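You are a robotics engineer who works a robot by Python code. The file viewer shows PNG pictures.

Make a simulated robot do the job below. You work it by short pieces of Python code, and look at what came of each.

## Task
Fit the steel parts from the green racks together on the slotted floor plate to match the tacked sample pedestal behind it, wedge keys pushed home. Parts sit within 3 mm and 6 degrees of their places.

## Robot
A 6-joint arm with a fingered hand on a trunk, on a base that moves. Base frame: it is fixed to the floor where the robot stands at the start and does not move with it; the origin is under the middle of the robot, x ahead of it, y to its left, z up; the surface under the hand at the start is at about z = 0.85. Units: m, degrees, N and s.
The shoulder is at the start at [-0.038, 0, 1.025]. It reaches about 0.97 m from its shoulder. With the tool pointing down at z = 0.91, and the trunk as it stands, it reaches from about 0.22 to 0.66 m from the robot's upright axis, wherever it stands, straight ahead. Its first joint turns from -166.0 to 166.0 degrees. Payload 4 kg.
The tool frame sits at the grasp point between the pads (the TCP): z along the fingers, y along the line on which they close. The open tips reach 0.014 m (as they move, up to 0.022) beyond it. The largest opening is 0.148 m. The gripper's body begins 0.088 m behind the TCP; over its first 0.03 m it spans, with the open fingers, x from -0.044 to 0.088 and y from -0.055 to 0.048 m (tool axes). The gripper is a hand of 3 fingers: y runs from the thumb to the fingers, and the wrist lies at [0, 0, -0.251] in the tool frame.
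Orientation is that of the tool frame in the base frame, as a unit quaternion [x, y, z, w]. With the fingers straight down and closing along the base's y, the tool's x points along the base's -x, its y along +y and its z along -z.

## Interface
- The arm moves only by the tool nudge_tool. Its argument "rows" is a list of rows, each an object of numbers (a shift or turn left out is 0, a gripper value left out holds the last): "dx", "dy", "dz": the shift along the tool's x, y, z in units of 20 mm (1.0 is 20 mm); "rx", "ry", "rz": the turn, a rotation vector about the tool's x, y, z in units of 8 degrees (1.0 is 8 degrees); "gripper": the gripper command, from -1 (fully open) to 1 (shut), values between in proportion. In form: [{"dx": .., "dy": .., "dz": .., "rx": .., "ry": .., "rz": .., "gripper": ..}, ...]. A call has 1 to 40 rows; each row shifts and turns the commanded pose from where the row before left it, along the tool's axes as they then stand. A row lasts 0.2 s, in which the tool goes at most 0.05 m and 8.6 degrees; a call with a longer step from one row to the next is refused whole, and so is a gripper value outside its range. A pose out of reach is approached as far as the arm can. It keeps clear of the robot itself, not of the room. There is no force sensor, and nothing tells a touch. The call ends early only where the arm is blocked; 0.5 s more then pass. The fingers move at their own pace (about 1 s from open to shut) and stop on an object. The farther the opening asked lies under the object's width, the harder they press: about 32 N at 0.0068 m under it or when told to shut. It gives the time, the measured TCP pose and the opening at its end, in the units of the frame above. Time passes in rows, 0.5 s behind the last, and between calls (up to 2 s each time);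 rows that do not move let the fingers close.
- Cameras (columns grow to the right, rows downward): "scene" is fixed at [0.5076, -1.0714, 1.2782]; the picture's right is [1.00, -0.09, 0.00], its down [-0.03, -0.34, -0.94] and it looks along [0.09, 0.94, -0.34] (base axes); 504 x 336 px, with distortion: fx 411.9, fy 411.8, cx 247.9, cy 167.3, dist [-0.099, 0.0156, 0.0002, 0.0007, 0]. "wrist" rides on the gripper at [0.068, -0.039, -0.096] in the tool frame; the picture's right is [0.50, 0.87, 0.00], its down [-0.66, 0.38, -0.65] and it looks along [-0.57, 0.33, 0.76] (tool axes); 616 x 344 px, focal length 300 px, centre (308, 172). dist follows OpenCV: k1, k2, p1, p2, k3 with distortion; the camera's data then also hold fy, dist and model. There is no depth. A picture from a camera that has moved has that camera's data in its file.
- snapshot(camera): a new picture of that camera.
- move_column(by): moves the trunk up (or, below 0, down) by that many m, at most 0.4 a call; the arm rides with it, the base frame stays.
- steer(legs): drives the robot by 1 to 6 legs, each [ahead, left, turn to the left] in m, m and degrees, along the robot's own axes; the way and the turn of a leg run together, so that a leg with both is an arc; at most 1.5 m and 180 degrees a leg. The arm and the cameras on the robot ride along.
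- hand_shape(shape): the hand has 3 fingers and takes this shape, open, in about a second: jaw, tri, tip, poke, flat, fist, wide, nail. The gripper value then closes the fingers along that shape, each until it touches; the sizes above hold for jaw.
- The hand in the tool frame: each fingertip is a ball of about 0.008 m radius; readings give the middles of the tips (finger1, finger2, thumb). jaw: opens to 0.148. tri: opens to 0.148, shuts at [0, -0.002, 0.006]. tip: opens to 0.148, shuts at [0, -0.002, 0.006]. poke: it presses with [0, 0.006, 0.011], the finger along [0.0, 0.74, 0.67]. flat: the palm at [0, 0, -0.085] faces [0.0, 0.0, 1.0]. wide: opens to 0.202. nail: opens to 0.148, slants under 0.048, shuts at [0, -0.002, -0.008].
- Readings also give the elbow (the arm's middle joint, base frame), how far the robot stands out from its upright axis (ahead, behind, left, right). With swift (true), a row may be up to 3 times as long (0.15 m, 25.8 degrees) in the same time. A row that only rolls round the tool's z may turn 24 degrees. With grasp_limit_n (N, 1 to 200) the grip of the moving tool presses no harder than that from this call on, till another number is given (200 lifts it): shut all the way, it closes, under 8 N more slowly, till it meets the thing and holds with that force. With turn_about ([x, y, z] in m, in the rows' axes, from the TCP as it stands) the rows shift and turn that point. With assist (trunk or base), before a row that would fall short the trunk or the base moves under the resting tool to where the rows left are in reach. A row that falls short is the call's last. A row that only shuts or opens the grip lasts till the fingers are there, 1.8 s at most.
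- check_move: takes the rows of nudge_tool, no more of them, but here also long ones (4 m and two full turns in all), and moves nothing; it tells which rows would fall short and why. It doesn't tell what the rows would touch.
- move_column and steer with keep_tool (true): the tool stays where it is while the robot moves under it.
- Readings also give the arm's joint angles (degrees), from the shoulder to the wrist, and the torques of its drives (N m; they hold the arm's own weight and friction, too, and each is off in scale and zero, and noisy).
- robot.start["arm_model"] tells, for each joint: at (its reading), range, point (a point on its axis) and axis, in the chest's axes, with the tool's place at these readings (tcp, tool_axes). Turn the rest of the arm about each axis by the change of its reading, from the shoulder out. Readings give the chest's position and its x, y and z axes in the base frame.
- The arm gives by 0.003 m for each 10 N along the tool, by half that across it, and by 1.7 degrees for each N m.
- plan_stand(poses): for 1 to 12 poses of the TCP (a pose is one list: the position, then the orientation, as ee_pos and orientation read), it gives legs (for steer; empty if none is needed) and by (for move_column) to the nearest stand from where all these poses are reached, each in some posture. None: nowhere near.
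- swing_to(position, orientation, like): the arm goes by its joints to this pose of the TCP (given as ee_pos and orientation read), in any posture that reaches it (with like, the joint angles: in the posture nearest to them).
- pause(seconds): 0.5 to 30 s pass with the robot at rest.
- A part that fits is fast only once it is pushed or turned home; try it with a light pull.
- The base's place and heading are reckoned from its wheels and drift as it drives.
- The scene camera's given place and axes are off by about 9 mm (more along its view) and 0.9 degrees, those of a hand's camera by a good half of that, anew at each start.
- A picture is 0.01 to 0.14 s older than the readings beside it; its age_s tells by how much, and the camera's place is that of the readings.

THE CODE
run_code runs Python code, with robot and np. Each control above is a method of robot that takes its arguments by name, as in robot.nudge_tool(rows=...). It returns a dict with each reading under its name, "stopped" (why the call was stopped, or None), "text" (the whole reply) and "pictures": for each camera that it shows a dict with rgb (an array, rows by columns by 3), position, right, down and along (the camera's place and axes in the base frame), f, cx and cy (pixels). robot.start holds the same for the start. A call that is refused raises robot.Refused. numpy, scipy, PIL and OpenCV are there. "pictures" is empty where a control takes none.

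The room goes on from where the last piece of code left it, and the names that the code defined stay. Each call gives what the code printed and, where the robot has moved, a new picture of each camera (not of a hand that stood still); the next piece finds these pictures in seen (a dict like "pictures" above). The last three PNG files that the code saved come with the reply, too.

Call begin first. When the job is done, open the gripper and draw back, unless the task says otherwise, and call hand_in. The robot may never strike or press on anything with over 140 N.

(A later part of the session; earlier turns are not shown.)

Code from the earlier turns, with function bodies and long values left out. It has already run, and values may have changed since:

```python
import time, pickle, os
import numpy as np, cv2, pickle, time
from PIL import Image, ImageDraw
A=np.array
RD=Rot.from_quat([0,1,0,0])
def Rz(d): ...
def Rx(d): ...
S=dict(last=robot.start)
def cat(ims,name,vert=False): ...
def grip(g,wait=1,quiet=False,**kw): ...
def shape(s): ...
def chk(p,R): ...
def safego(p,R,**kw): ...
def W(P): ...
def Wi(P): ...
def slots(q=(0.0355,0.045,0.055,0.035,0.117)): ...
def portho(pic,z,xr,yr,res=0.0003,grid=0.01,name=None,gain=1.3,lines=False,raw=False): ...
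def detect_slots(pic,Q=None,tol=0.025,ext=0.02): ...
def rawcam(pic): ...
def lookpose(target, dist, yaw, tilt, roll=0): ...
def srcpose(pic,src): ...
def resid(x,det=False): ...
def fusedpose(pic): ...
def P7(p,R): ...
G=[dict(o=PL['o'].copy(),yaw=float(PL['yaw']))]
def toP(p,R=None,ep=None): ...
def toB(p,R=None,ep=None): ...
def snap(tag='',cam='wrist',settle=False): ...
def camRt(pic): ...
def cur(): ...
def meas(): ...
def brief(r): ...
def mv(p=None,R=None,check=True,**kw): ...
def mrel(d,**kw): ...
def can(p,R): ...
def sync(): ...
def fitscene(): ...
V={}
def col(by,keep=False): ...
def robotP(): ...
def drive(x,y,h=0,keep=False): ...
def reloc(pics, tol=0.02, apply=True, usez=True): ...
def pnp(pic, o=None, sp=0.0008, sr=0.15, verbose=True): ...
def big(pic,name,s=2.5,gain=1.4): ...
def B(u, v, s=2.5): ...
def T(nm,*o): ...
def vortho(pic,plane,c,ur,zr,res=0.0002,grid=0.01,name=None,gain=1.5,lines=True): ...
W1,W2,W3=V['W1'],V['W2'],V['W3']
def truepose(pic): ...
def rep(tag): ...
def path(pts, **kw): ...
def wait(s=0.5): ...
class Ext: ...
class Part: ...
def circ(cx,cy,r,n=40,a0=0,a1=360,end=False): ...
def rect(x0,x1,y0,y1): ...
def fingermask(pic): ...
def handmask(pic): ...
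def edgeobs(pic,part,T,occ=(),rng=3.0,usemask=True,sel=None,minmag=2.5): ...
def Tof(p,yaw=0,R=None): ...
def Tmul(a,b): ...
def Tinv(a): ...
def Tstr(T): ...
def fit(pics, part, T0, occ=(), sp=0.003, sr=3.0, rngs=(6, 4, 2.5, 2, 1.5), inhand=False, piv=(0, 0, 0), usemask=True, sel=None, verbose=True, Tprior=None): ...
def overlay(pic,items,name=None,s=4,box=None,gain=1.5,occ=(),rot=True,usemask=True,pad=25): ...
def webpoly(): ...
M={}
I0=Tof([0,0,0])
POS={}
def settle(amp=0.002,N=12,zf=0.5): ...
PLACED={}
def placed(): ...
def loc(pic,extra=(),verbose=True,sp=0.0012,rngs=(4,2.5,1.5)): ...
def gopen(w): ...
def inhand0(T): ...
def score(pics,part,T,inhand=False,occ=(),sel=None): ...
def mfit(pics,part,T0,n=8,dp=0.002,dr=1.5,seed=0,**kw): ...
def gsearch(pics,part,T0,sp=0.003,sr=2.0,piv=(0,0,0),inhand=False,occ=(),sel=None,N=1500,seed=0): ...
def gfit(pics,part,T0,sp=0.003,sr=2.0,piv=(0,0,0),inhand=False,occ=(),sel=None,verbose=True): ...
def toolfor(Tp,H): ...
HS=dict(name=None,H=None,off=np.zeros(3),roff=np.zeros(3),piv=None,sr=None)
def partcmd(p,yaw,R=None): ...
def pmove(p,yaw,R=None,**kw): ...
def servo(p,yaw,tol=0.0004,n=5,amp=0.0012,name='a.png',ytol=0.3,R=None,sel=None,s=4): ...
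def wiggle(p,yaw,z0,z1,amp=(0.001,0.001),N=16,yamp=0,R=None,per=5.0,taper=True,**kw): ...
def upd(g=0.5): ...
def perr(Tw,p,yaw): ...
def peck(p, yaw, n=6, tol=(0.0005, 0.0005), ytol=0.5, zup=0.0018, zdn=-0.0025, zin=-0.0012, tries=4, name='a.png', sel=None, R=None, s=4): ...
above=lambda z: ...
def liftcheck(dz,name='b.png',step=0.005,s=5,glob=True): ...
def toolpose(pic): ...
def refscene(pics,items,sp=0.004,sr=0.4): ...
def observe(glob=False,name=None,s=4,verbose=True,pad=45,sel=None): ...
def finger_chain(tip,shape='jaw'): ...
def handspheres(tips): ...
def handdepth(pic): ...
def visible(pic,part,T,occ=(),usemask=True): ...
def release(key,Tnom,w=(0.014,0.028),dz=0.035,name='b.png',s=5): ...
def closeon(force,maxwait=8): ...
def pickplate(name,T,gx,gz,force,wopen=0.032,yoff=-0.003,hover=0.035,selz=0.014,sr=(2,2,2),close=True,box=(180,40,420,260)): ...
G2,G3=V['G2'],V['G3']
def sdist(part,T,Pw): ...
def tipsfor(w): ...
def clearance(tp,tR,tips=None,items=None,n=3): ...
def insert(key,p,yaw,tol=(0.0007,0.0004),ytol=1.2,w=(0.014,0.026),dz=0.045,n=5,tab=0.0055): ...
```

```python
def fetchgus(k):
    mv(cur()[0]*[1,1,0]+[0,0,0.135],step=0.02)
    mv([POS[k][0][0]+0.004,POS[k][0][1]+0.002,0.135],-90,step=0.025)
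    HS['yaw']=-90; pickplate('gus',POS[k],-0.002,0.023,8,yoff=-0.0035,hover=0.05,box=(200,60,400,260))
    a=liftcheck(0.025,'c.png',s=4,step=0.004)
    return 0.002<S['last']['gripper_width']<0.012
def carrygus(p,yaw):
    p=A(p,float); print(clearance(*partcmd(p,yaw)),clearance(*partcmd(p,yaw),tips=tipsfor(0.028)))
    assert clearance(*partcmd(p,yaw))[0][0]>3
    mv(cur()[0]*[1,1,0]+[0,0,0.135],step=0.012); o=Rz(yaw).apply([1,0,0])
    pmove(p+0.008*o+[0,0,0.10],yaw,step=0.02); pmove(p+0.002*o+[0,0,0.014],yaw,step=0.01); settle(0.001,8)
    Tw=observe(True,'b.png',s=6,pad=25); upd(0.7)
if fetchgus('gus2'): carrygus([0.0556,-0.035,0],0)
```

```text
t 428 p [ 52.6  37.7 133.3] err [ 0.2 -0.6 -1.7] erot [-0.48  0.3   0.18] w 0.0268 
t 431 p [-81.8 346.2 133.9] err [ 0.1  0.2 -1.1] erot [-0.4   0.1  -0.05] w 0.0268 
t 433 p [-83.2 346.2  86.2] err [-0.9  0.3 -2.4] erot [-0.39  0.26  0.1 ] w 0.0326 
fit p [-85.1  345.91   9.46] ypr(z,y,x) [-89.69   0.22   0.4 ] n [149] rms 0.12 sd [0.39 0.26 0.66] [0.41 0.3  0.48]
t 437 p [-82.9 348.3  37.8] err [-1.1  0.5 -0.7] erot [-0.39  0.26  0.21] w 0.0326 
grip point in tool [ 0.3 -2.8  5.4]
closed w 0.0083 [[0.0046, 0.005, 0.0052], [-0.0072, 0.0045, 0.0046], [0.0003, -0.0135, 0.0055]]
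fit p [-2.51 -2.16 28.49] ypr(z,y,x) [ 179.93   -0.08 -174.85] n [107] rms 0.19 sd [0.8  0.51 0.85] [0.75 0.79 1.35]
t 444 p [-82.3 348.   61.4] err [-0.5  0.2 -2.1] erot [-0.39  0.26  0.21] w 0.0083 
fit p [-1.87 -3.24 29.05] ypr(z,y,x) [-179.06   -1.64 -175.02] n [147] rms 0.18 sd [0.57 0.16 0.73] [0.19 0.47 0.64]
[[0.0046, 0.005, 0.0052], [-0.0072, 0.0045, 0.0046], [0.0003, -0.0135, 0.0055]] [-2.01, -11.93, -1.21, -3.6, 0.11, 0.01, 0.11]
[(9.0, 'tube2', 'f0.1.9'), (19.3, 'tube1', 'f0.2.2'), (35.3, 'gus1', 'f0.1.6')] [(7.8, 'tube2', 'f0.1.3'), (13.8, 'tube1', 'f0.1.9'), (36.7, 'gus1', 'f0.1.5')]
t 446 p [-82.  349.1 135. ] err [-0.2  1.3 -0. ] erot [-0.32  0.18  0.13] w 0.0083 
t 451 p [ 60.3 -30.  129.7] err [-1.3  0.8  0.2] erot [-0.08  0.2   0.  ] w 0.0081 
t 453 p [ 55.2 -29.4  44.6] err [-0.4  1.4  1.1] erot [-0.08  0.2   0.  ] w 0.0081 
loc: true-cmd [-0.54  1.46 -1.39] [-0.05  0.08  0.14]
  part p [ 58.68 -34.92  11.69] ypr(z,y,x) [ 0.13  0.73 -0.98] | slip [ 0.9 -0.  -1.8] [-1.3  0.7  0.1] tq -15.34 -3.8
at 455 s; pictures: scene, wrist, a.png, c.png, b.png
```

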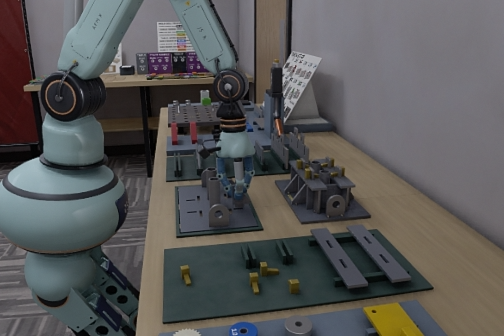

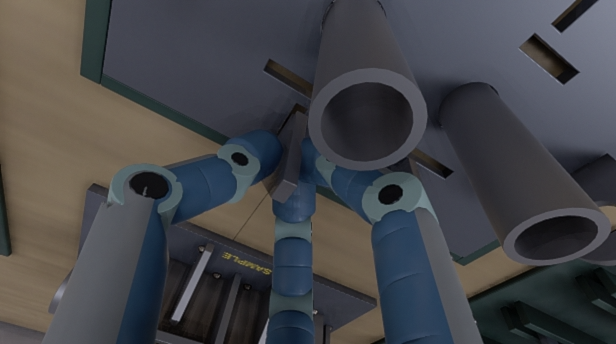

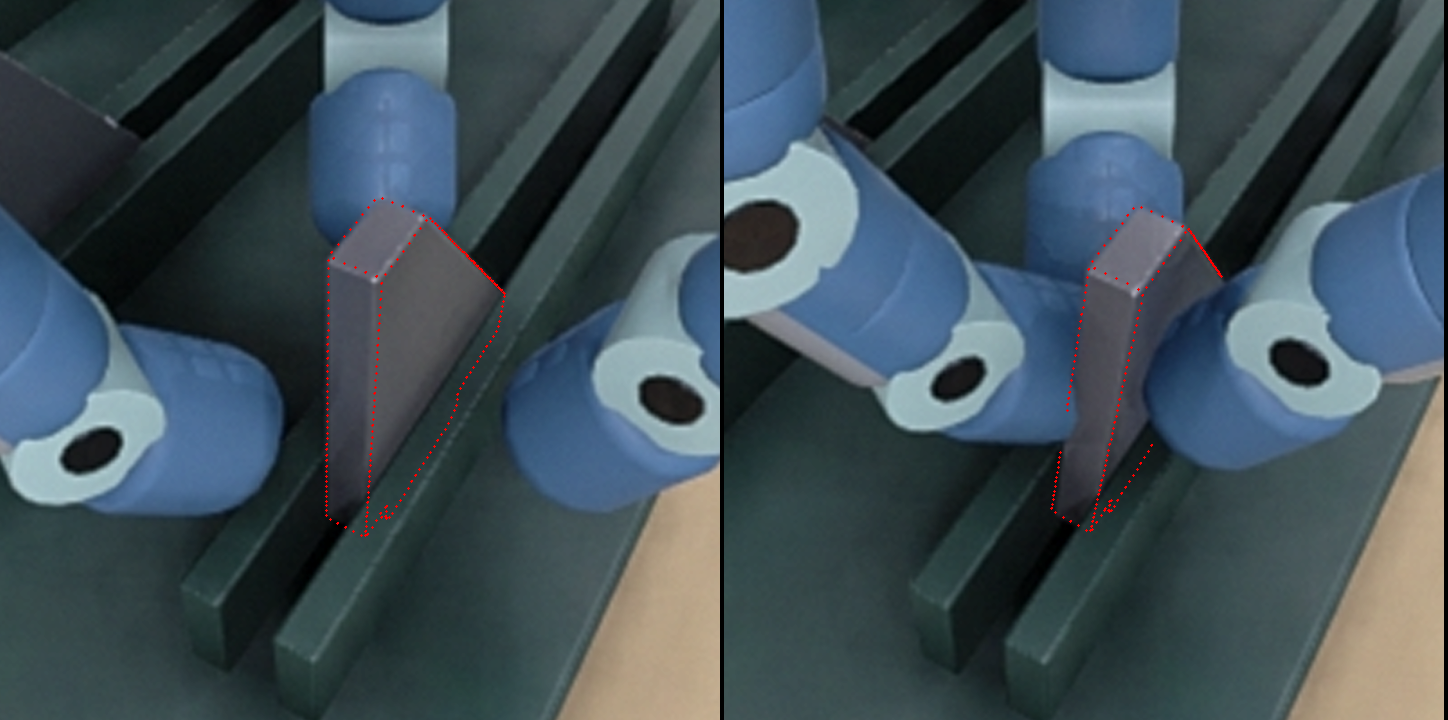

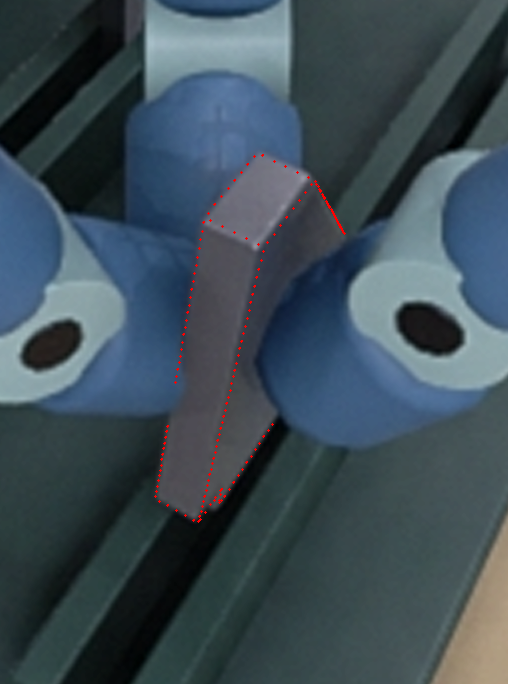

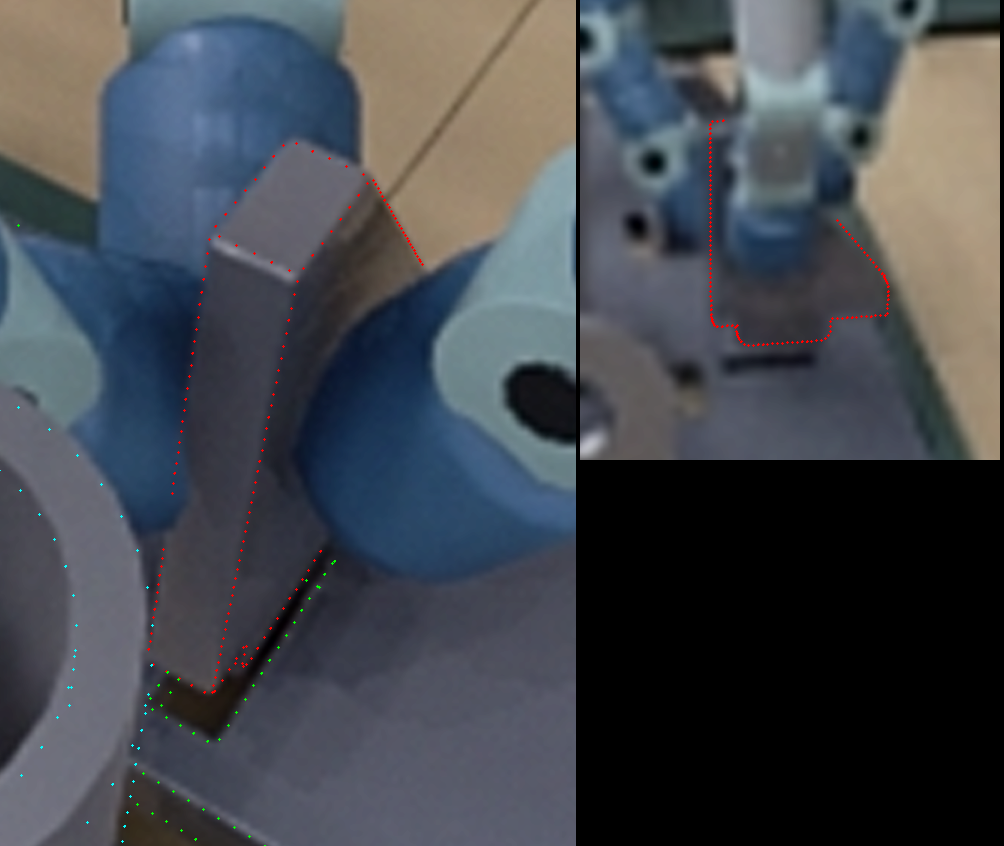

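```python
ok=insert('gus2',[0.0556,-0.035,0],0); print(ok)
if ok:
    os.replace('b.png','d.png')
    if fetchgus('gus3'): carrygus([-0.0556,0.035,0],-180)
    Image.open('d.png').save('e.png')
```

```text
up 0 0 [-0.17  0.03  2.84] [-0.19 -0.28  0.19]
DOWN 0 [-0.24 -0.03 -3.  ] [-0.32 -0.16  0.08] tq -15.01
loc: true-cmd [-1.11  1.32 -0.63] [-0.09  0.08  0.07]
  part p [ 55.31 -35.4   -0.25] ypr(z,y,x) [-0.14  0.09 -0.27] | slip [ 0.1 -0.1  0.1] [-0.   0.3 -0.1] tq -14.14 -3.25
t 462 p [ 49.8 -30.9  75.5] err [-2.5  0.5 -0.2] erot [-0.61  0.01 -0.03] w 0.0254 
loc: true-cmd [-2.25  1.14 -1.25] [-0.1  -0.07  0.24]
fit p [ 55.6  -34.77   1.3 ] ypr(z,y,x) [-0.39  0.03  0.7 ] n [189, 98] rms 0.20 sd [0.32 0.26 0.45] [0.39 0.28 0.62]
True
t 463 p [ 48.5 -30.7 134.5] err [-3.8  0.6 -0.5] erot [-0.5  -0.11  0.09] w 0.0254 
t 466 p [-12.9 256.5 134.4] err [ 3.1 -0.4 -0.6] erot [-0.42 -0.22 -0.05] w 0.0254 
t 468 p [-15.1 257.8  85.6] err [ 1.7  1.2 -1.3] erot [-0.16  0.01  0.2 ] w 0.0315 
fit p [-19.11 255.31   7.89] ypr(z,y,x) [-89.72   0.21   0.74] n [159] rms 0.16 sd [0.41 0.27 0.66] [0.46 0.3  0.48]
t 472 p [-15.9 257.8  38.6] err [-0.   0.6  1.7] erot [-0.16  0.01  0.24] w 0.0315 
grip point in tool [-0.7 -3.3  4.8]
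closed w 0.0087 [[0.005, 0.005, 0.0057], [-0.0077, 0.0055, 0.0044], [0.0002, -0.0135, 0.0053]]
fit p [-2.65 -2.44 27.74] ypr(z,y,x) [-178.84   -1.41 -175.01] n [106] rms 0.17 sd [0.82 0.48 0.81] [0.68 0.81 1.13]
t 479 p [-17.7 258.5  61.5] err [-1.8  1.2 -0.4] erot [-0.08 -0.08  0.24] w 0.0087 
fit p [-2.47 -3.7  28.59] ypr(z,y,x) [-179.54   -1.6  -177.34] n [160] rms 0.16 sd [0.55 0.16 0.67] [0.19 0.42 0.67]
[[0.005, 0.005, 0.0057], [-0.0077, 0.0055, 0.0044], [0.0002, -0.0135, 0.0053]] [-1.16, -12.12, -1.21, -3.98, 0.24, 0.13, 0.0]
[(9.3, 'tube1', 'f0.1.9'), (17.9, 'tube2', 'f0.1.9'), (48.0, 'lug2', 'f2.1.6')] [(8.6, 'tube1', 'f0.1.2'), (12.4, 'tube2', 'f0.1.9'), (44.4, 'lug2', 'f2.1.5')]
t 481 p [-16.1 257.3 135.1] err [-0.1  0.1  0.1] erot [-0.08 -0.08  0.24] w 0.0087 
t 484 p [-60.1  28.4 127.6] err [-0.4 -0.2 -2. ] erot [-0.06  0.37 -0.28] w 0.0086 
t 486 p [-53.9  30.3  44.5] err [-0.2  1.8  0.9] erot [-0.3  -0.08 -0.05] w 0.0086 
loc: true-cmd [-2.17  0.44 -0.88] [-0.03 -0.02  0.04]
  part p [-58.66  34.19  14.43] ypr(z,y,x) [-179.8     0.85   -0.78] | slip [-0.3 -0.3  0.1] [-0.8  0.5  0.3] tq -11.68 -2.86
at 488 s; pictures: scene, wrist, c.png, b.png, e.png
```

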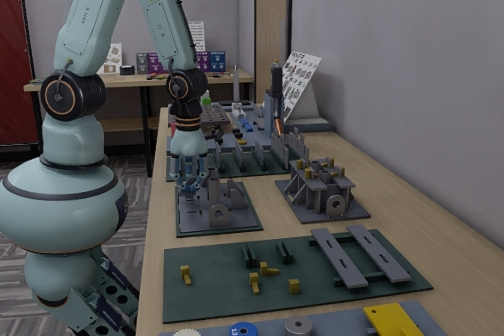

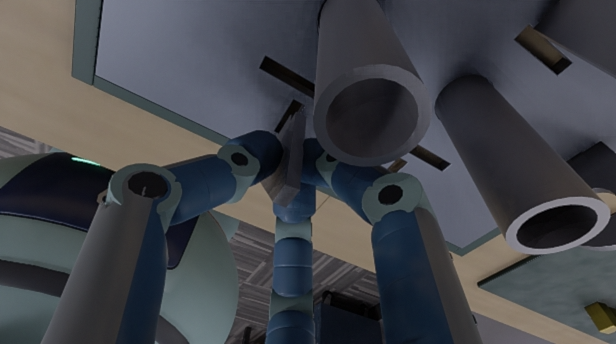

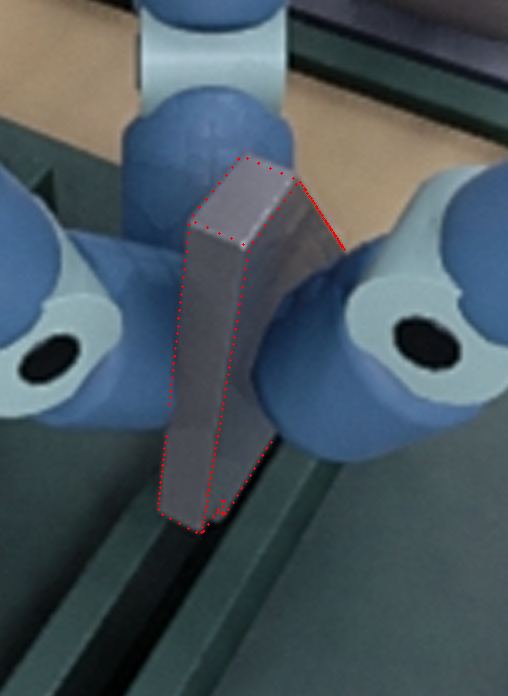

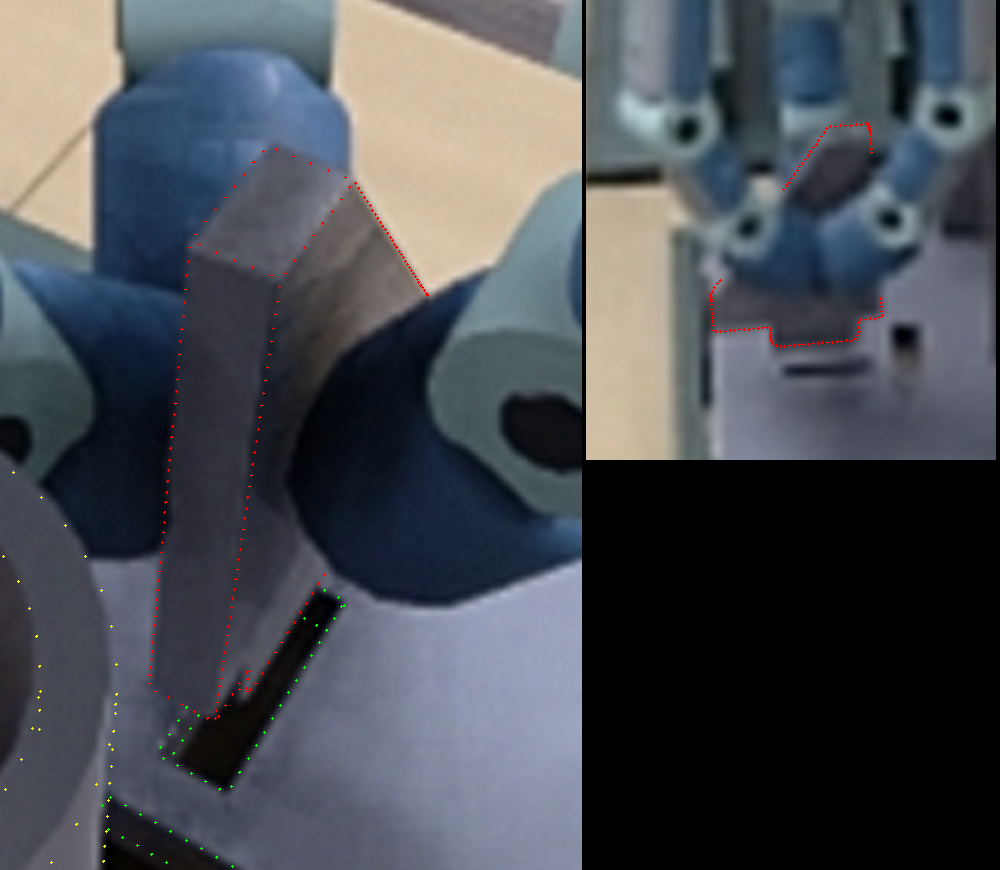

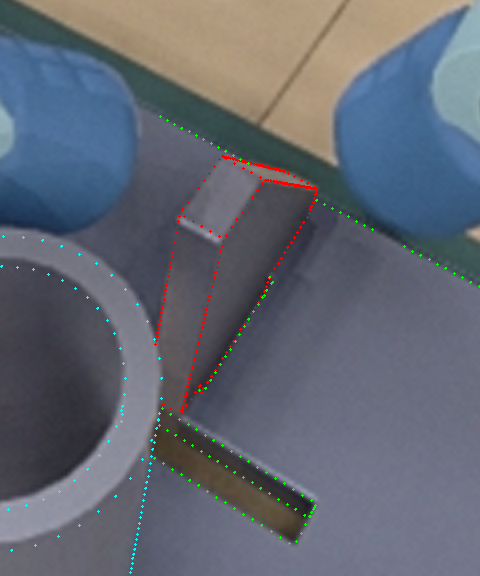

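```python
ok=insert('gus3',[-0.0556,0.035,0],-180); print(ok)
if ok:
    os.replace('b.png','d.png')
    if fetchgus('gus4'): carrygus([-0.0556,-0.035,0],-180)
    Image.open('d.png').save('e.png')
```

```text
up 0 0 [0.44 0.01 1.82] [-0.24  0.2  -0.16]
DOWN 0 [-0.11 -0.58 -2.07] [ 0.41  0.23 -0.26] tq -11.87
loc: true-cmd [-2.37  0.23  0.02] [ 0.03 -0.01  0.05]
  part p [-56.09  34.7    0.24] ypr(z,y,x) [178.86   0.18  -0.52] | slip [-0.2 -0.1  0.2] [-0.3  0.3 -0.9] tq -11.79 -2.02
t 495 p [-50.6  30.8  72.6] err [ 0.   1.4 -0.7] erot [-0.14  0.18 -0.37] w 0.027 
loc: true-cmd [-1.65  1.01 -1.01] [0.02 0.03 0.  ]
fit p [-55.26  35.22  -0.85] ypr(z,y,x) [-179.16    1.68   -0.94] n [190, 97] rms 0.20 sd [0.3  0.17 0.42] [0.25 0.26 0.37]
True
t 496 p [-51.   29.3 134.4] err [-0.4 -0.1 -0.6] erot [-0.14  0.3  -0.37] w 0.027 
t 499 p [-16.5 346.8 132.8] err [-0.1  0.7 -2.2] erot [-0.4   0.1   0.11] w 0.027 
t 501 p [-17.7 345.3  86.3] err [-0.5 -0.7 -1. ] erot [-0.23  0.25 -0.25] w 0.0333 
fit p [-19.25 345.58   8.32] ypr(z,y,x) [-89.88   0.14   0.02] n [152] rms 0.15 sd [0.39 0.26 0.66] [0.42 0.29 0.48]
t 505 p [-15.2 347.6  36.6] err [ 0.5  0.1 -0.8] erot [-0.23  0.25 -0.17] w 0.0333 
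grip point in tool [-0.1 -2.7  5.4]
closed w 0.0134 [[0.0062, 0.006, 0.0037], [-0.0061, 0.005, 0.0032], [0.0, -0.0125, 0.0055]]
fit p [-2.54 -2.41 29.29] ypr(z,y,x) [ 179.92   -0.03 -175.59] n [103] rms 0.19 sd [0.8  0.53 0.84] [0.59 0.77 1.49]
t 512 p [-15.9 346.8  63.6] err [-0.2 -0.8  1.2] erot [-0.15  0.17 -0.17] w 0.0129 
fit p [-1.82 -2.37 29.84] ypr(z,y,x) [-179.2    -1.13 -174.04] n [151] rms 0.19 sd [0.56 0.18 0.76] [0.19 0.51 0.59]
[[0.0062, 0.006, 0.0037], [-0.0061, 0.005, 0.0032], [0.0001, -0.0127, 0.005]] [-1.72, -13.75, -1.31, -4.18, 0.27, 0.14, 0.03]
at 512 s; pictures: scene, wrist, a.png, c.png, e.png
```

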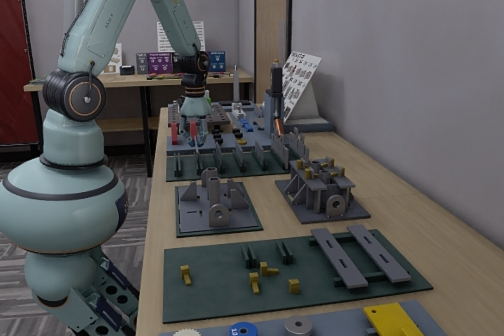

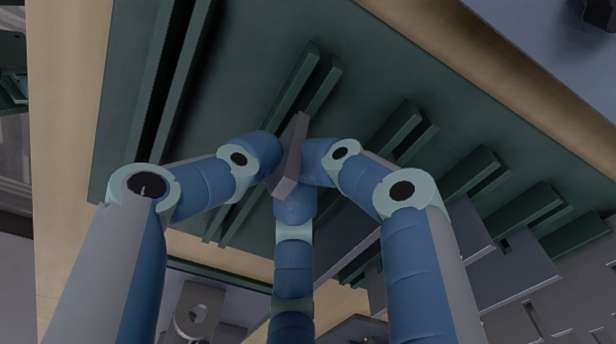

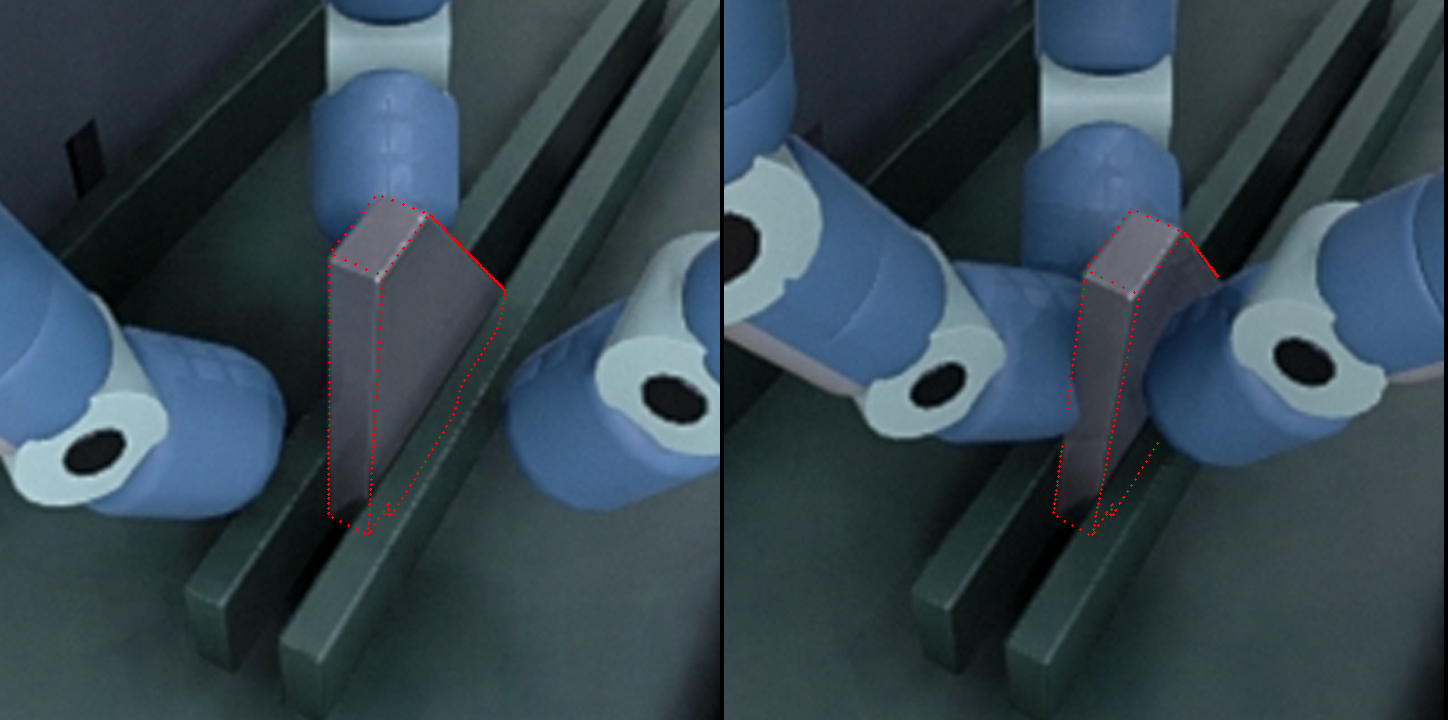

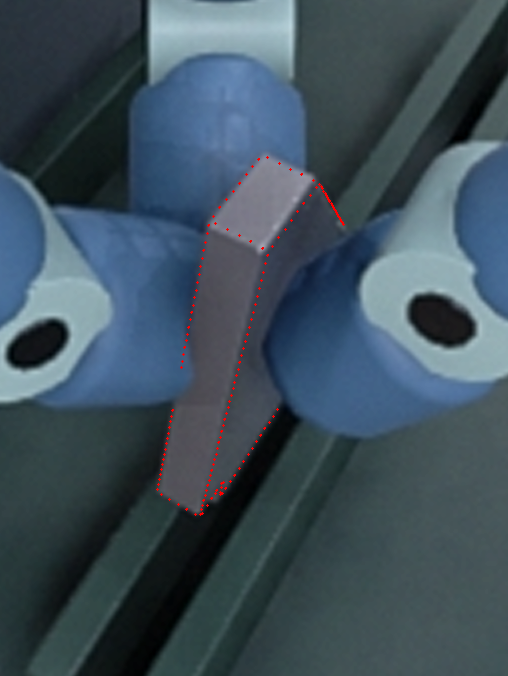

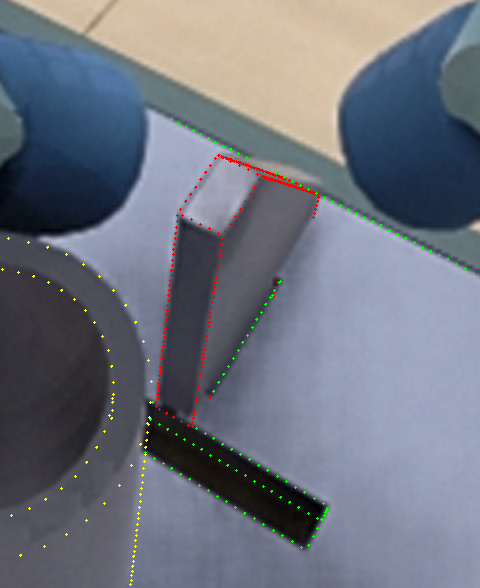

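```python
carrygus([-0.0556,-0.035,0],-180)
os.replace('b.png','d.png'); Image.open('d.png').save('e.png')
ok=insert('gus4',[-0.0556,-0.035,0],-180); print(ok)
```

```text
[(10.8, 'tube2', 'f0.1.7'), (28.0, 'gus3', 'f2.1.6'), (37.7, 'tube1', 'f2.1.9')] [(8.9, 'tube2', 'f0.0.9'), (22.8, 'gus3', 'f2.1.4'), (34.7, 'lug1', 'f0.1.9')]
t 514 p [-17.4 349.4 134.2] err [-1.6  1.9 -0.8] erot [-0.24  0.09 -0.17] w 0.0126 
t 519 p [-60.6 -42.1 130.5] err [-1.1 -0.9  0.1] erot [-0.07  0.24 -0.11] w 0.0125 
t 521 p [-56.3 -39.2  44.4] err [-2.8  2.  -0. ] erot [-0.19  0.25 -0.11] w 0.0125 
loc: true-cmd [-2.99  0.35 -0.  ] [-0.03  0.07  0.01]
  part p [-59.29 -35.99  13.19] ypr(z,y,x) [-178.81    0.94   -0.36] | slip [ 0.3  0.6 -1.8] [-0.3  1.1  1.3] tq -12.61 -2.99
 up 0 0 [1.36 0.49 3.23] [-0.03  0.15 -0.5 ]
 up 0 1 [0.3  0.5  1.28] [-0.22  0.09 -0.03]
 up 0 2 [0.4  0.4  1.51] [-0.03  0.13  0.12]
DOWN 0 [-0.17 -0.1  -2.86] [ 0.28 -0.34  0.3 ] tq -13.5
loc: true-cmd [-3.43  0.23  1.48] [0.02 0.04 0.09]
  part p [-55.7  -34.52   0.32] ypr(z,y,x) [-179.65   -0.24   -0.18] | slip [ 0. -0.  0.] [ 0.1 -0.1  0.1] tq -13.14 -2.69
t 531 p [-50.  -39.6  75.2] err [-1.3 -0.1  0.2] erot [-0.04  0.35  0.03] w 0.0255 
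loc: true-cmd [-2.12 -0.16 -0.15] [0.04 0.1  0.12]
fit p [-55.55 -34.58   0.85] ypr(z,y,x) [-179.39   -0.08   -0.17] n [193, 95] rms 0.24 sd [0.37 0.21 0.52] [0.36 0.26 0.45]
True
at 531 s; pictures: scene, wrist, e.png, a.png, b.png
```

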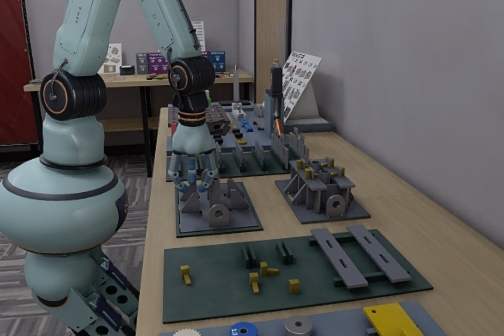

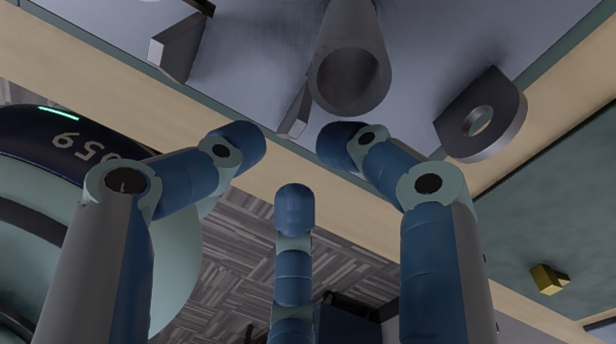

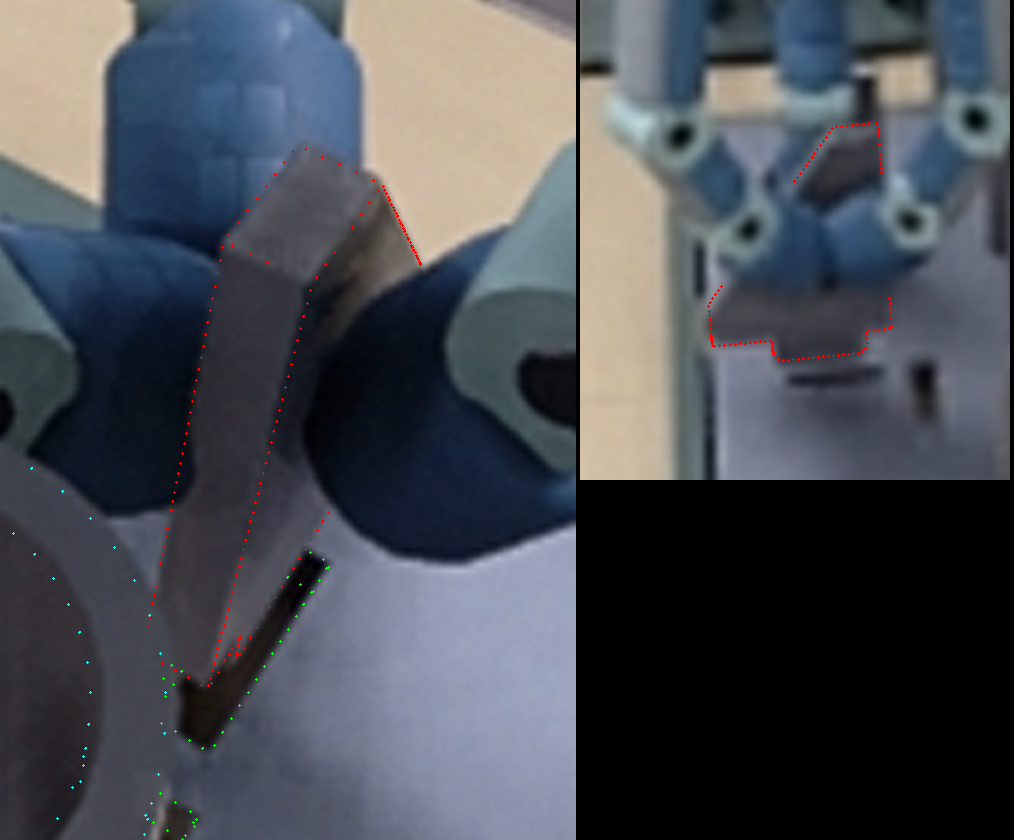

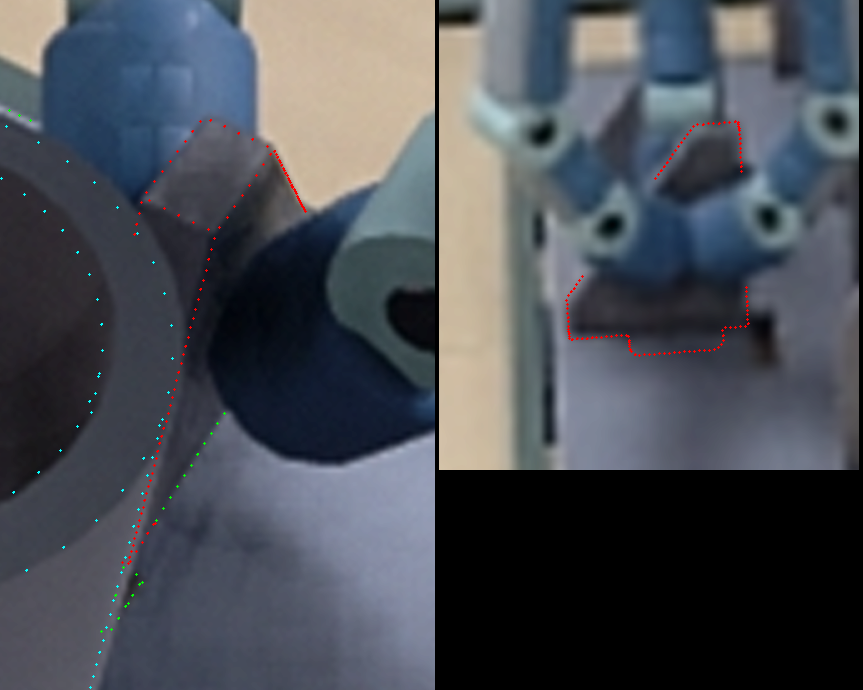

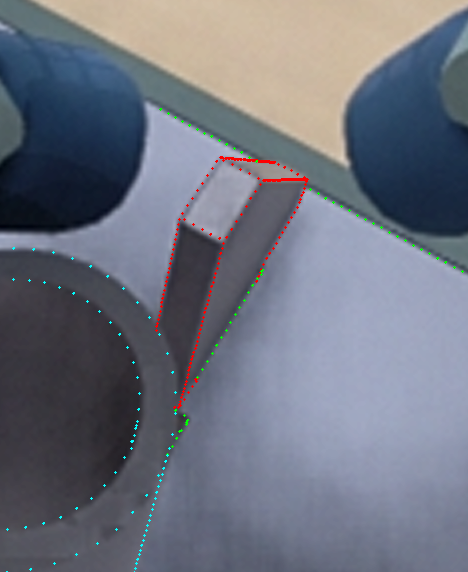

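```python
def survey(views=(([0.08,0.02,0.14],-200),([0.0,0.09,0.14],-120),([-0.07,0.01,0.14],-40),([-0.02,-0.09,0.14],45)),keys=None,name='a.png',update=True,zadd=0):
    ps=[]
    for p,yaw in views:
        mv(A(p)+[0,0,zadd],yaw,step=0.02,quiet=True); a=snap('survey',settle=True); loc(a); ps.append(a)
    out={}
    for k in (keys or list(PLACED)):
        nm=k.rstrip('0123456789ABCD'); occ=[(M[j.rstrip('0123456789ABCD')],T) for j,T in PLACED.items() if j!=k]+[(M['plate'],I0)]
        print(k,end=' '); out[k]=fit(ps,M[nm],PLACED[k],occ=occ,sp=0.001,sr=[1.5,1.5,0.01] if nm=='tube' else 1.5,rngs=(3,2,1.5,1.5),sel=above(0.002) if nm not in('strap','key') else None)
    if update: PLACED.update(out)
    ims=[overlay(a,placed(),None,s=1.9,box=(100,10,520,330)) for a in ps]
    cat([cat(ims[i:i+2],None) for i in range(0,len(ims),2)],name,True)
    return ps,out
mv(cur()[0]*[1,1,0]+[0,0,0.14]); shape('wide')
ps,out=survey()
```

```text
t 532 p [-48.5 -39.4 138.7] err [ 0.2  0.1 -1.3] erot [-0.04  0.35  0.03] w 0.0255 
wide 0.1629 [[0.094, 0.0549, -0.011], [-0.0947, 0.0539, -0.0112], [-0.0002, -0.1022, -0.0066]]
loc: true-cmd [-2.54  2.51 -0.87] [-0.04  0.16  0.04]
loc: true-cmd [-1.88  0.58 -0.02] [-0.14  0.03 -0.02]
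loc: true-cmd [-2.75  0.01 -0.14] [-0.01  0.12  0.  ]
Traceback (most recent call last):
  File "code66", line 15, in <module>
    ps,out=survey()
           ~~~~~~^^
  File "code66", line 5, in survey
    mv(A(p)+[0,0,zadd],yaw,step=0.02,quiet=True); a=snap('survey',settle=True); loc(a); ps.append(a)
    ~~^^^^^^^^^^^^^^^^^^^^^^^^^^^^^^^^^^^^^^^^^^
  File "code15", line 41, in mv
    raise RuntimeError('NOT REACHABLE %s %s'%(np.round(p,3),t[:500]))
RuntimeError: NOT REACHABLE [-0.02 -0.09  0.14] would fall short: row 4 (row 4: joint 6 at its end (1 is at the shoulder); short by 0.003 m and 2.0 degrees; no clear posture reaches the last pose from here; it does with the base 0.1 m ahead and 0.0 to the left; it does with the tool turned by [-10.0, -11.0, 0.0] degrees about the base axes; with assist the robot looks for a place from which the rows are in reach)
fingertips at the last pose, as now bent (base frame): [[0.386, -0.265, 1.011], [0.51, -0.118, 1.01], [0.573, -0.297, 1.012]]
at 542 s; pictures: scene, wrist
```

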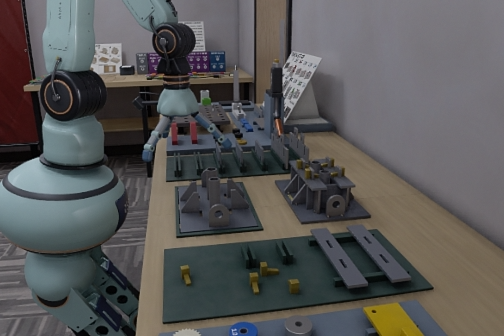

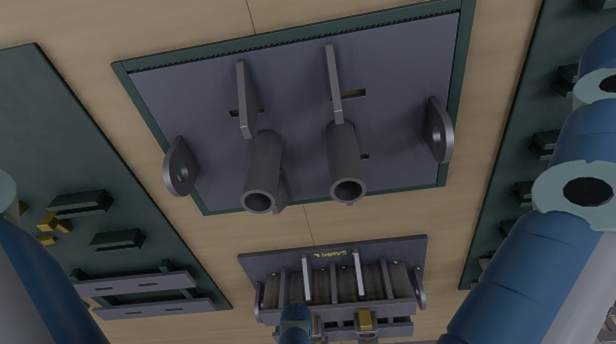

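```python
VIEWS=(([-0.02,-0.09,0.14],30),([-0.07,0.01,0.14],-40),([0.0,0.09,0.14],-120),([0.08,0.02,0.14],-200))
ps,out=survey(VIEWS)
```

```text
loc: true-cmd [-1.35  0.94  0.54] [0.03 0.02 0.07]
loc: true-cmd [-1.68  2.29  0.1 ] [-0.02  0.18  0.02]
loc: true-cmd [-2.09  1.09 -1.42] [-0.02  0.06  0.16]
loc: true-cmd [-1.38  0.7  -0.14] [0.04 0.02 0.04]
tube1 fit p [ 0.12 34.38 -4.59] ypr(z,y,x) [-0.   -0.01  0.09] n [207, 201, 212, 211] rms 0.20 sd [0.14 0.12 0.09] [0.1  0.12 0.01]
tube2 fit p [  0.25 -34.41  -4.62] ypr(z,y,x) [-0.   -0.09  0.03] n [204, 203, 182, 203] rms 0.20 sd [0.19 0.14 0.09] [0.12 0.15 0.01]
lug1 fit p [  -0.04 -115.95   -0.32] ypr(z,y,x) [-0.28  0.19 -0.22] n [181, 199, 160, 202] rms 0.18 sd [0.2  0.17 0.11] [0.24 0.46 0.26]
lug2 fit p [  1.21 116.29  -0.24] ypr(z,y,x) [179.33   1.03  -0.36] n [190, 188, 177, 179] rms 0.21 sd [0.19 0.14 0.12] [0.22 0.43 0.21]
gus1 fit p [55.68 34.6  -0.18] ypr(z,y,x) [-0.11  0.27 -0.13] n [182, 13, 202, 166] rms 0.21 sd [0.18 0.2  0.19] [0.32 0.3  0.39]
gus2 fit p [ 55.56 -35.05  -0.42] ypr(z,y,x) [-0.03  0.92 -0.24] n [197, 109, 204, 168] rms 0.21 sd [0.15 0.17 0.17] [0.3  0.27 0.32]
gus3 fit p [-56.45  34.49   0.28] ypr(z,y,x) [179.59  -0.47   0.49] n [159, 128, 204, 21] rms 0.18 sd [0.14 0.35 0.16] [0.54 0.24 0.63]
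gus4 fit p [-55.64 -34.86   0.13] ypr(z,y,x) [179.96  -0.26   0.27] n [162, 167, 204, 101] rms 0.18 sd [0.14 0.23 0.16] [0.38 0.24 0.44]
at 554 s; pictures: scene, wrist, a.png
```

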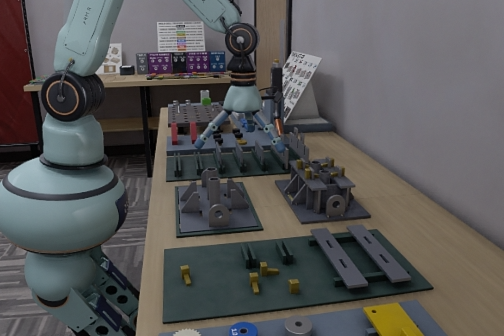

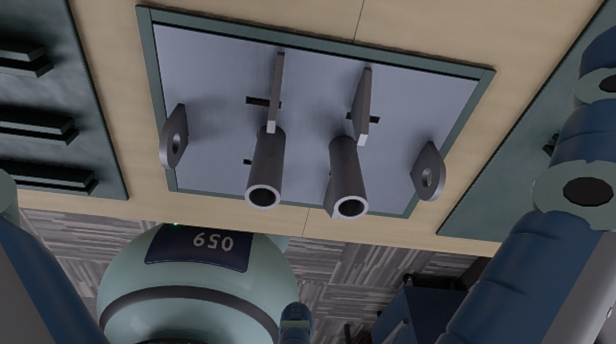

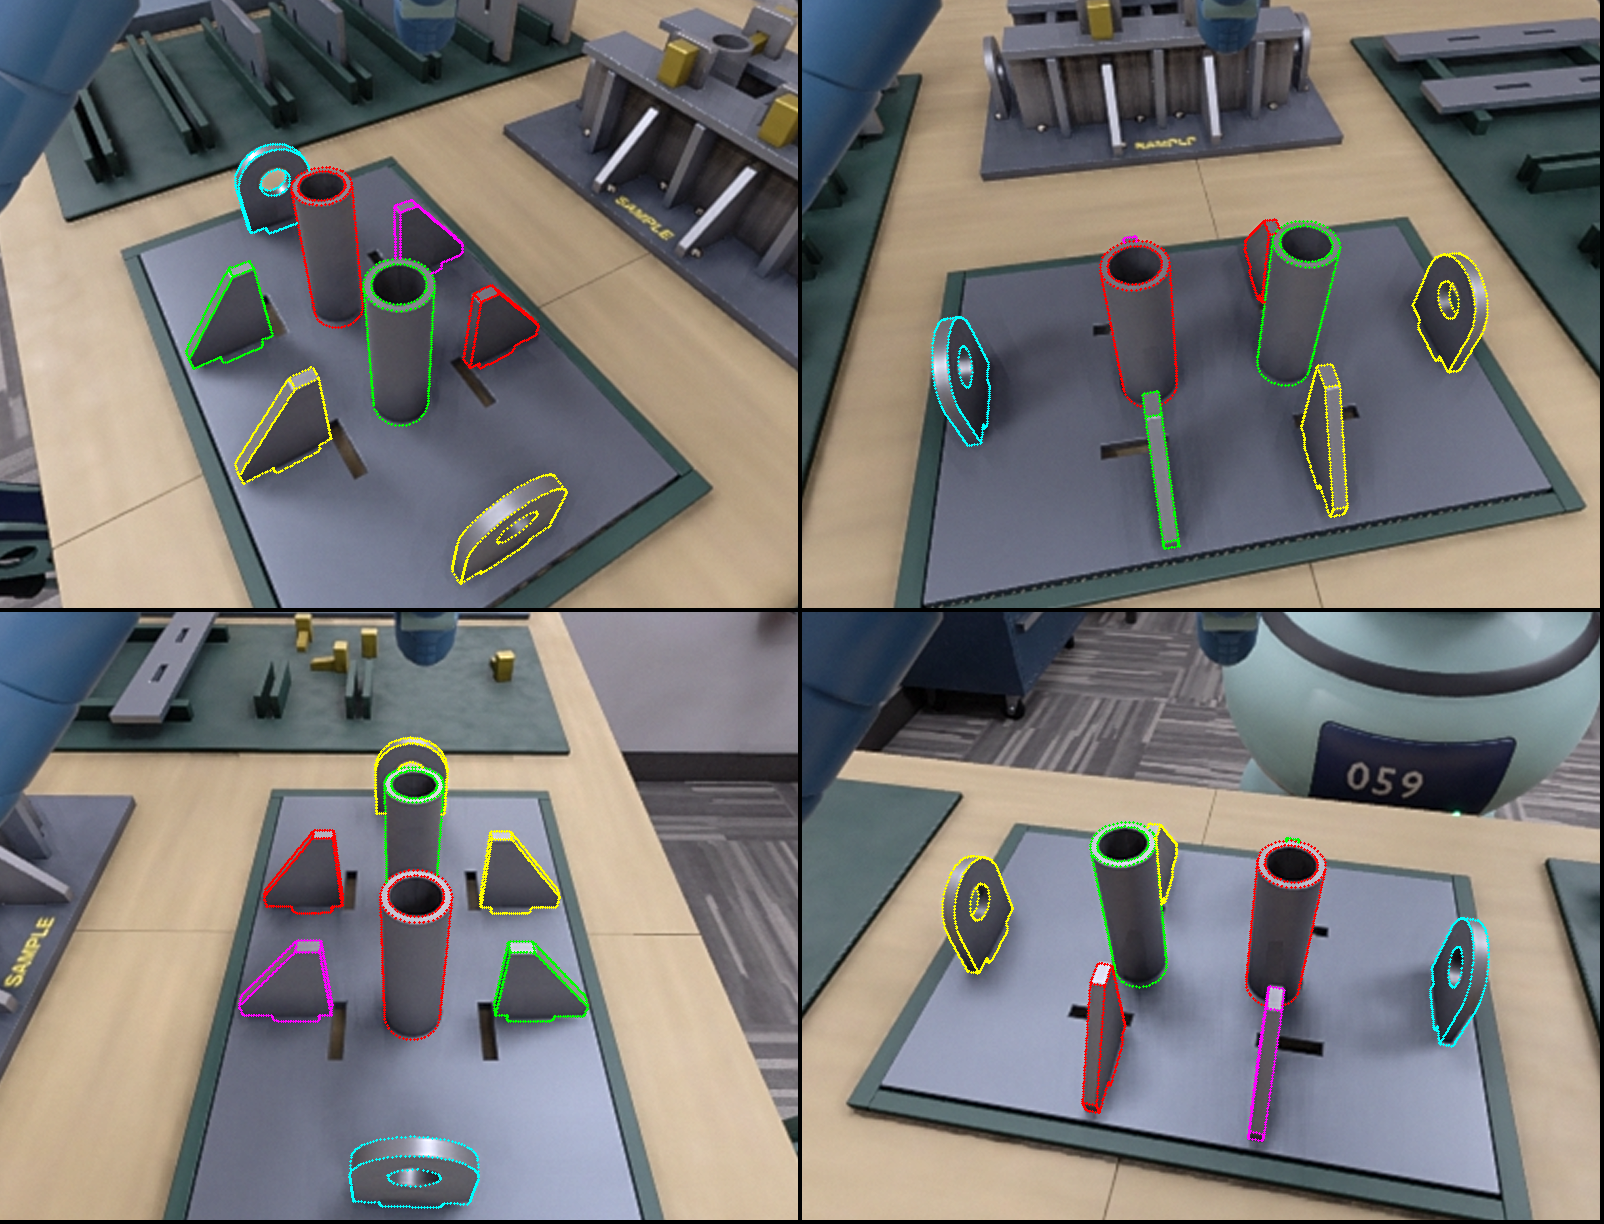

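```python
G[S['ep']]['o']+=Rz(G[S['ep']]['yaw']).apply([0.0016,-0.0008,0.0005])
held=[[0.006,0.005,0.005],[-0.006,0.005,0.005],[0,-0.0125,0.0055]]
for gz in (0.044,0.048,0.052):
    for tilt in (0,4):
        R=Rz(-90)*Rx(-tilt)*RD; tp=A([0.035,0,gz])-R.apply([0,-0.0035,0.006])
        print(gz,tilt,R.apply([0,0,-1]).round(2),clearance(tp,R,held,n=3),clearance(tp,R,tipsfor(0.016),n=2),clearance(tp,R,tipsfor(0.024),n=2))
POS['web1']=fit([W1,W2,W3],M['web'],Tof([0.24,0.299,0.0065],-90),sel=above(0.015),rngs=(3,2,1.5))
POS['web2']=gfit([W1,W2,W3],M['web'],Tof([0.305,0.299,0.0065],-90),sp=0.001,sr=0.7,sel=above(0.015),occ=[(M['web'],POS['web1'])])
for k,x_ in dict(rib1=0.045,rib2=0.110,rib3=0.175).items():
    POS[k]=gfit([W1,W3,V['L2'],V['L3'],G3],M['rib'],Tof([x_,0.299,0.0],-90),sp=0.0015,sr=0.7,sel=above(0.022))
print(can([0.3085,0.299,0.06],-90),can([0.3085,0.299,0.15],-90))
```

```text
0.044 0 [0. 0. 1.] [(2.7, 'gus1', 'f0.1.0'), (2.7, 'gus2', 'f1.1.0'), (11.0, 'tube1', 'f2.1.7')] [(-0.2, 'gus2', 'f1.0.7'), (-0.1, 'gus1', 'f0.0.7')] [(-1.1, 'gus1', 'f0.0.5'), (-1.1, 'gus2', 'f1.0.5')]
0.044 4 [0.07 0.   1.  ] [(2.3, 'gus1', 'f0.1.0'), (2.3, 'gus2', 'f1.1.0'), (10.9, 'tube1', 'f2.1.6')] [(-0.4, 'gus1', 'f0.0.7'), (-0.4, 'gus2', 'f1.0.7')] [(-1.4, 'gus2', 'f1.0.6'), (-1.3, 'gus1', 'f0.0.5')]
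0.048 0 [0. 0. 1.] [(5.4, 'gus1', 'f0.0.8'), (5.5, 'gus2', 'f1.0.8'), (11.1, 'tube1', 'f2.1.5')] [(2.2, 'gus1', 'f0.0.6'), (2.2, 'gus2', 'f1.0.6')] [(0.8, 'gus1', 'f0.0.4'), (0.8, 'gus2', 'f1.0.4')]
0.048 4 [0.07 0.   1.  ] [(4.8, 'gus1', 'f0.1.0'), (4.8, 'gus2', 'f1.1.0'), (11.1, 'tube1', 'f2.1.5')] [(1.6, 'gus1', 'f0.0.6'), (1.6, 'gus2', 'f1.0.6')] [(0.3, 'gus2', 'f1.0.5'), (0.4, 'gus1', 'f0.0.4')]
0.052 0 [0. 0. 1.] [(8.4, 'gus1', 'f0.0.8'), (8.6, 'gus2', 'f1.0.8'), (11.2, 'tube1', 'f2.1.4')] [(4.8, 'gus1', 'f0.0.5'), (5.0, 'gus2', 'f1.0.5')] [(3.1, 'gus1', 'f0.0.3'), (3.2, 'gus2', 'f1.0.3')]
0.052 4 [0.07 0.   1.  ] [(7.7, 'gus1', 'f0.0.8'), (7.7, 'gus2', 'f1.0.8'), (11.4, 'tube1', 'f2.1.4')] [(4.1, 'gus1', 'f0.0.5'), (4.2, 'gus2', 'f1.0.5')] [(2.5, 'gus1', 'f0.0.3'), (2.6, 'gus2', 'f1.0.3')]
fit p [238.41 300.03   5.84] ypr(z,y,x) [-89.99   0.42   0.1 ] n [779, 763, 658] rms 0.27 sd [0.08 0.13 0.09] [0.11 0.07 0.04]
fit p [303.88 299.51   5.41] ypr(z,y,x) [-90.06   0.19   0.5 ] n [779, 786, 694] rms 0.25 sd [0.08 0.15 0.09] [0.14 0.07 0.05]
fit p [ 46.65 301.32  -2.96] ypr(z,y,x) [-89.98   0.12   0.6 ] n [0, 45, 248, 219, 201] rms 0.21 sd [0.17 0.23 0.11] [0.24 0.17 0.09]
fit p [111.43 300.42  -0.87] ypr(z,y,x) [-90.16  -0.37   1.2 ] n [0, 198, 240, 250, 176] rms 0.26 sd [0.15 0.32 0.09] [0.33 0.15 0.1 ]
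fit p [174.31 300.    -2.45] ypr(z,y,x) [-90.2    0.58   0.55] n [234, 257, 254, 242, 119] rms 0.27 sd [0.13 0.24 0.11] [0.25 0.17 0.09]
every row is in reach every row is in reach
at 554 s; pictures: scene, wrist
```

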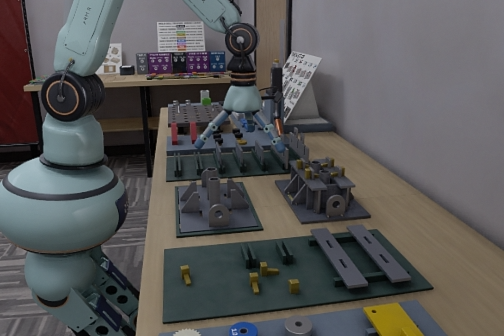

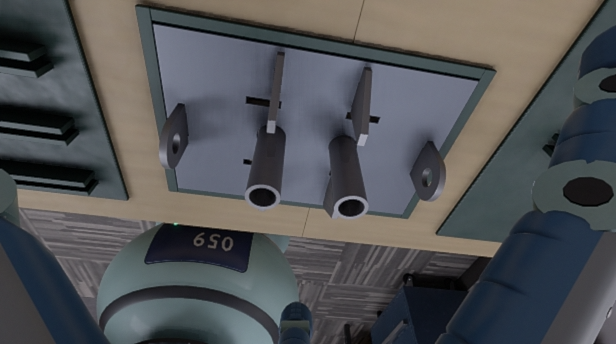

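```python
mv([0.08,0.1,0.17],-120); shape('jaw'); grip(gopen(0.036))
mv([0.242,0.30,0.16],-90,step=0.02)
HS['yaw']=-90; HS['scene']=False
pickplate('web',POS['web1'],0,0.048,18,wopen=0.036,yoff=-0.0035,hover=0.06,close=False,box=(130,0,460,340))
```

```text
t 556 p [ 78.2 101.8 170.1] err [-1.8  1.8  0.1] erot [-0.26  0.25  0.03] w 0.2016 
jaw 0.1474 [[0.0729, 0.0404, 0.0058], [-0.072, 0.0416, 0.0053], [0.0003, -0.0823, 0.0054]]
g 0.5135135135135136 w 0.0342 tips [[0.0195, 0.0115, 0.0056], [-0.0203, 0.0122, 0.0057], [0.0, -0.0256, 0.0063]] None
t 563 p [243.8 299.4 159.2] err [ 1.8 -0.6 -0.8] erot [-0.46  0.51 -0.21] w 0.0353 
t 565 p [240.4 300.4 118.5] err [-1.4  0.7 -1.4] erot [-0.22  0.42 -0.22] w 0.0353 
fit p [240.   300.13   6.28] ypr(z,y,x) [-89.98   0.27   0.13] n [527] rms 0.18 sd [0.23 0.12 0.37] [0.15 0.2  0.07]
t 569 p [242.8 297.4  60. ] err [-0.6 -2.5 -0.3] erot [-0.3   0.5  -0.23] w 0.0353 
grip point in tool [ 0.9 -2.7  5.4]
at 571 s; pictures: scene, wrist, a.png
```

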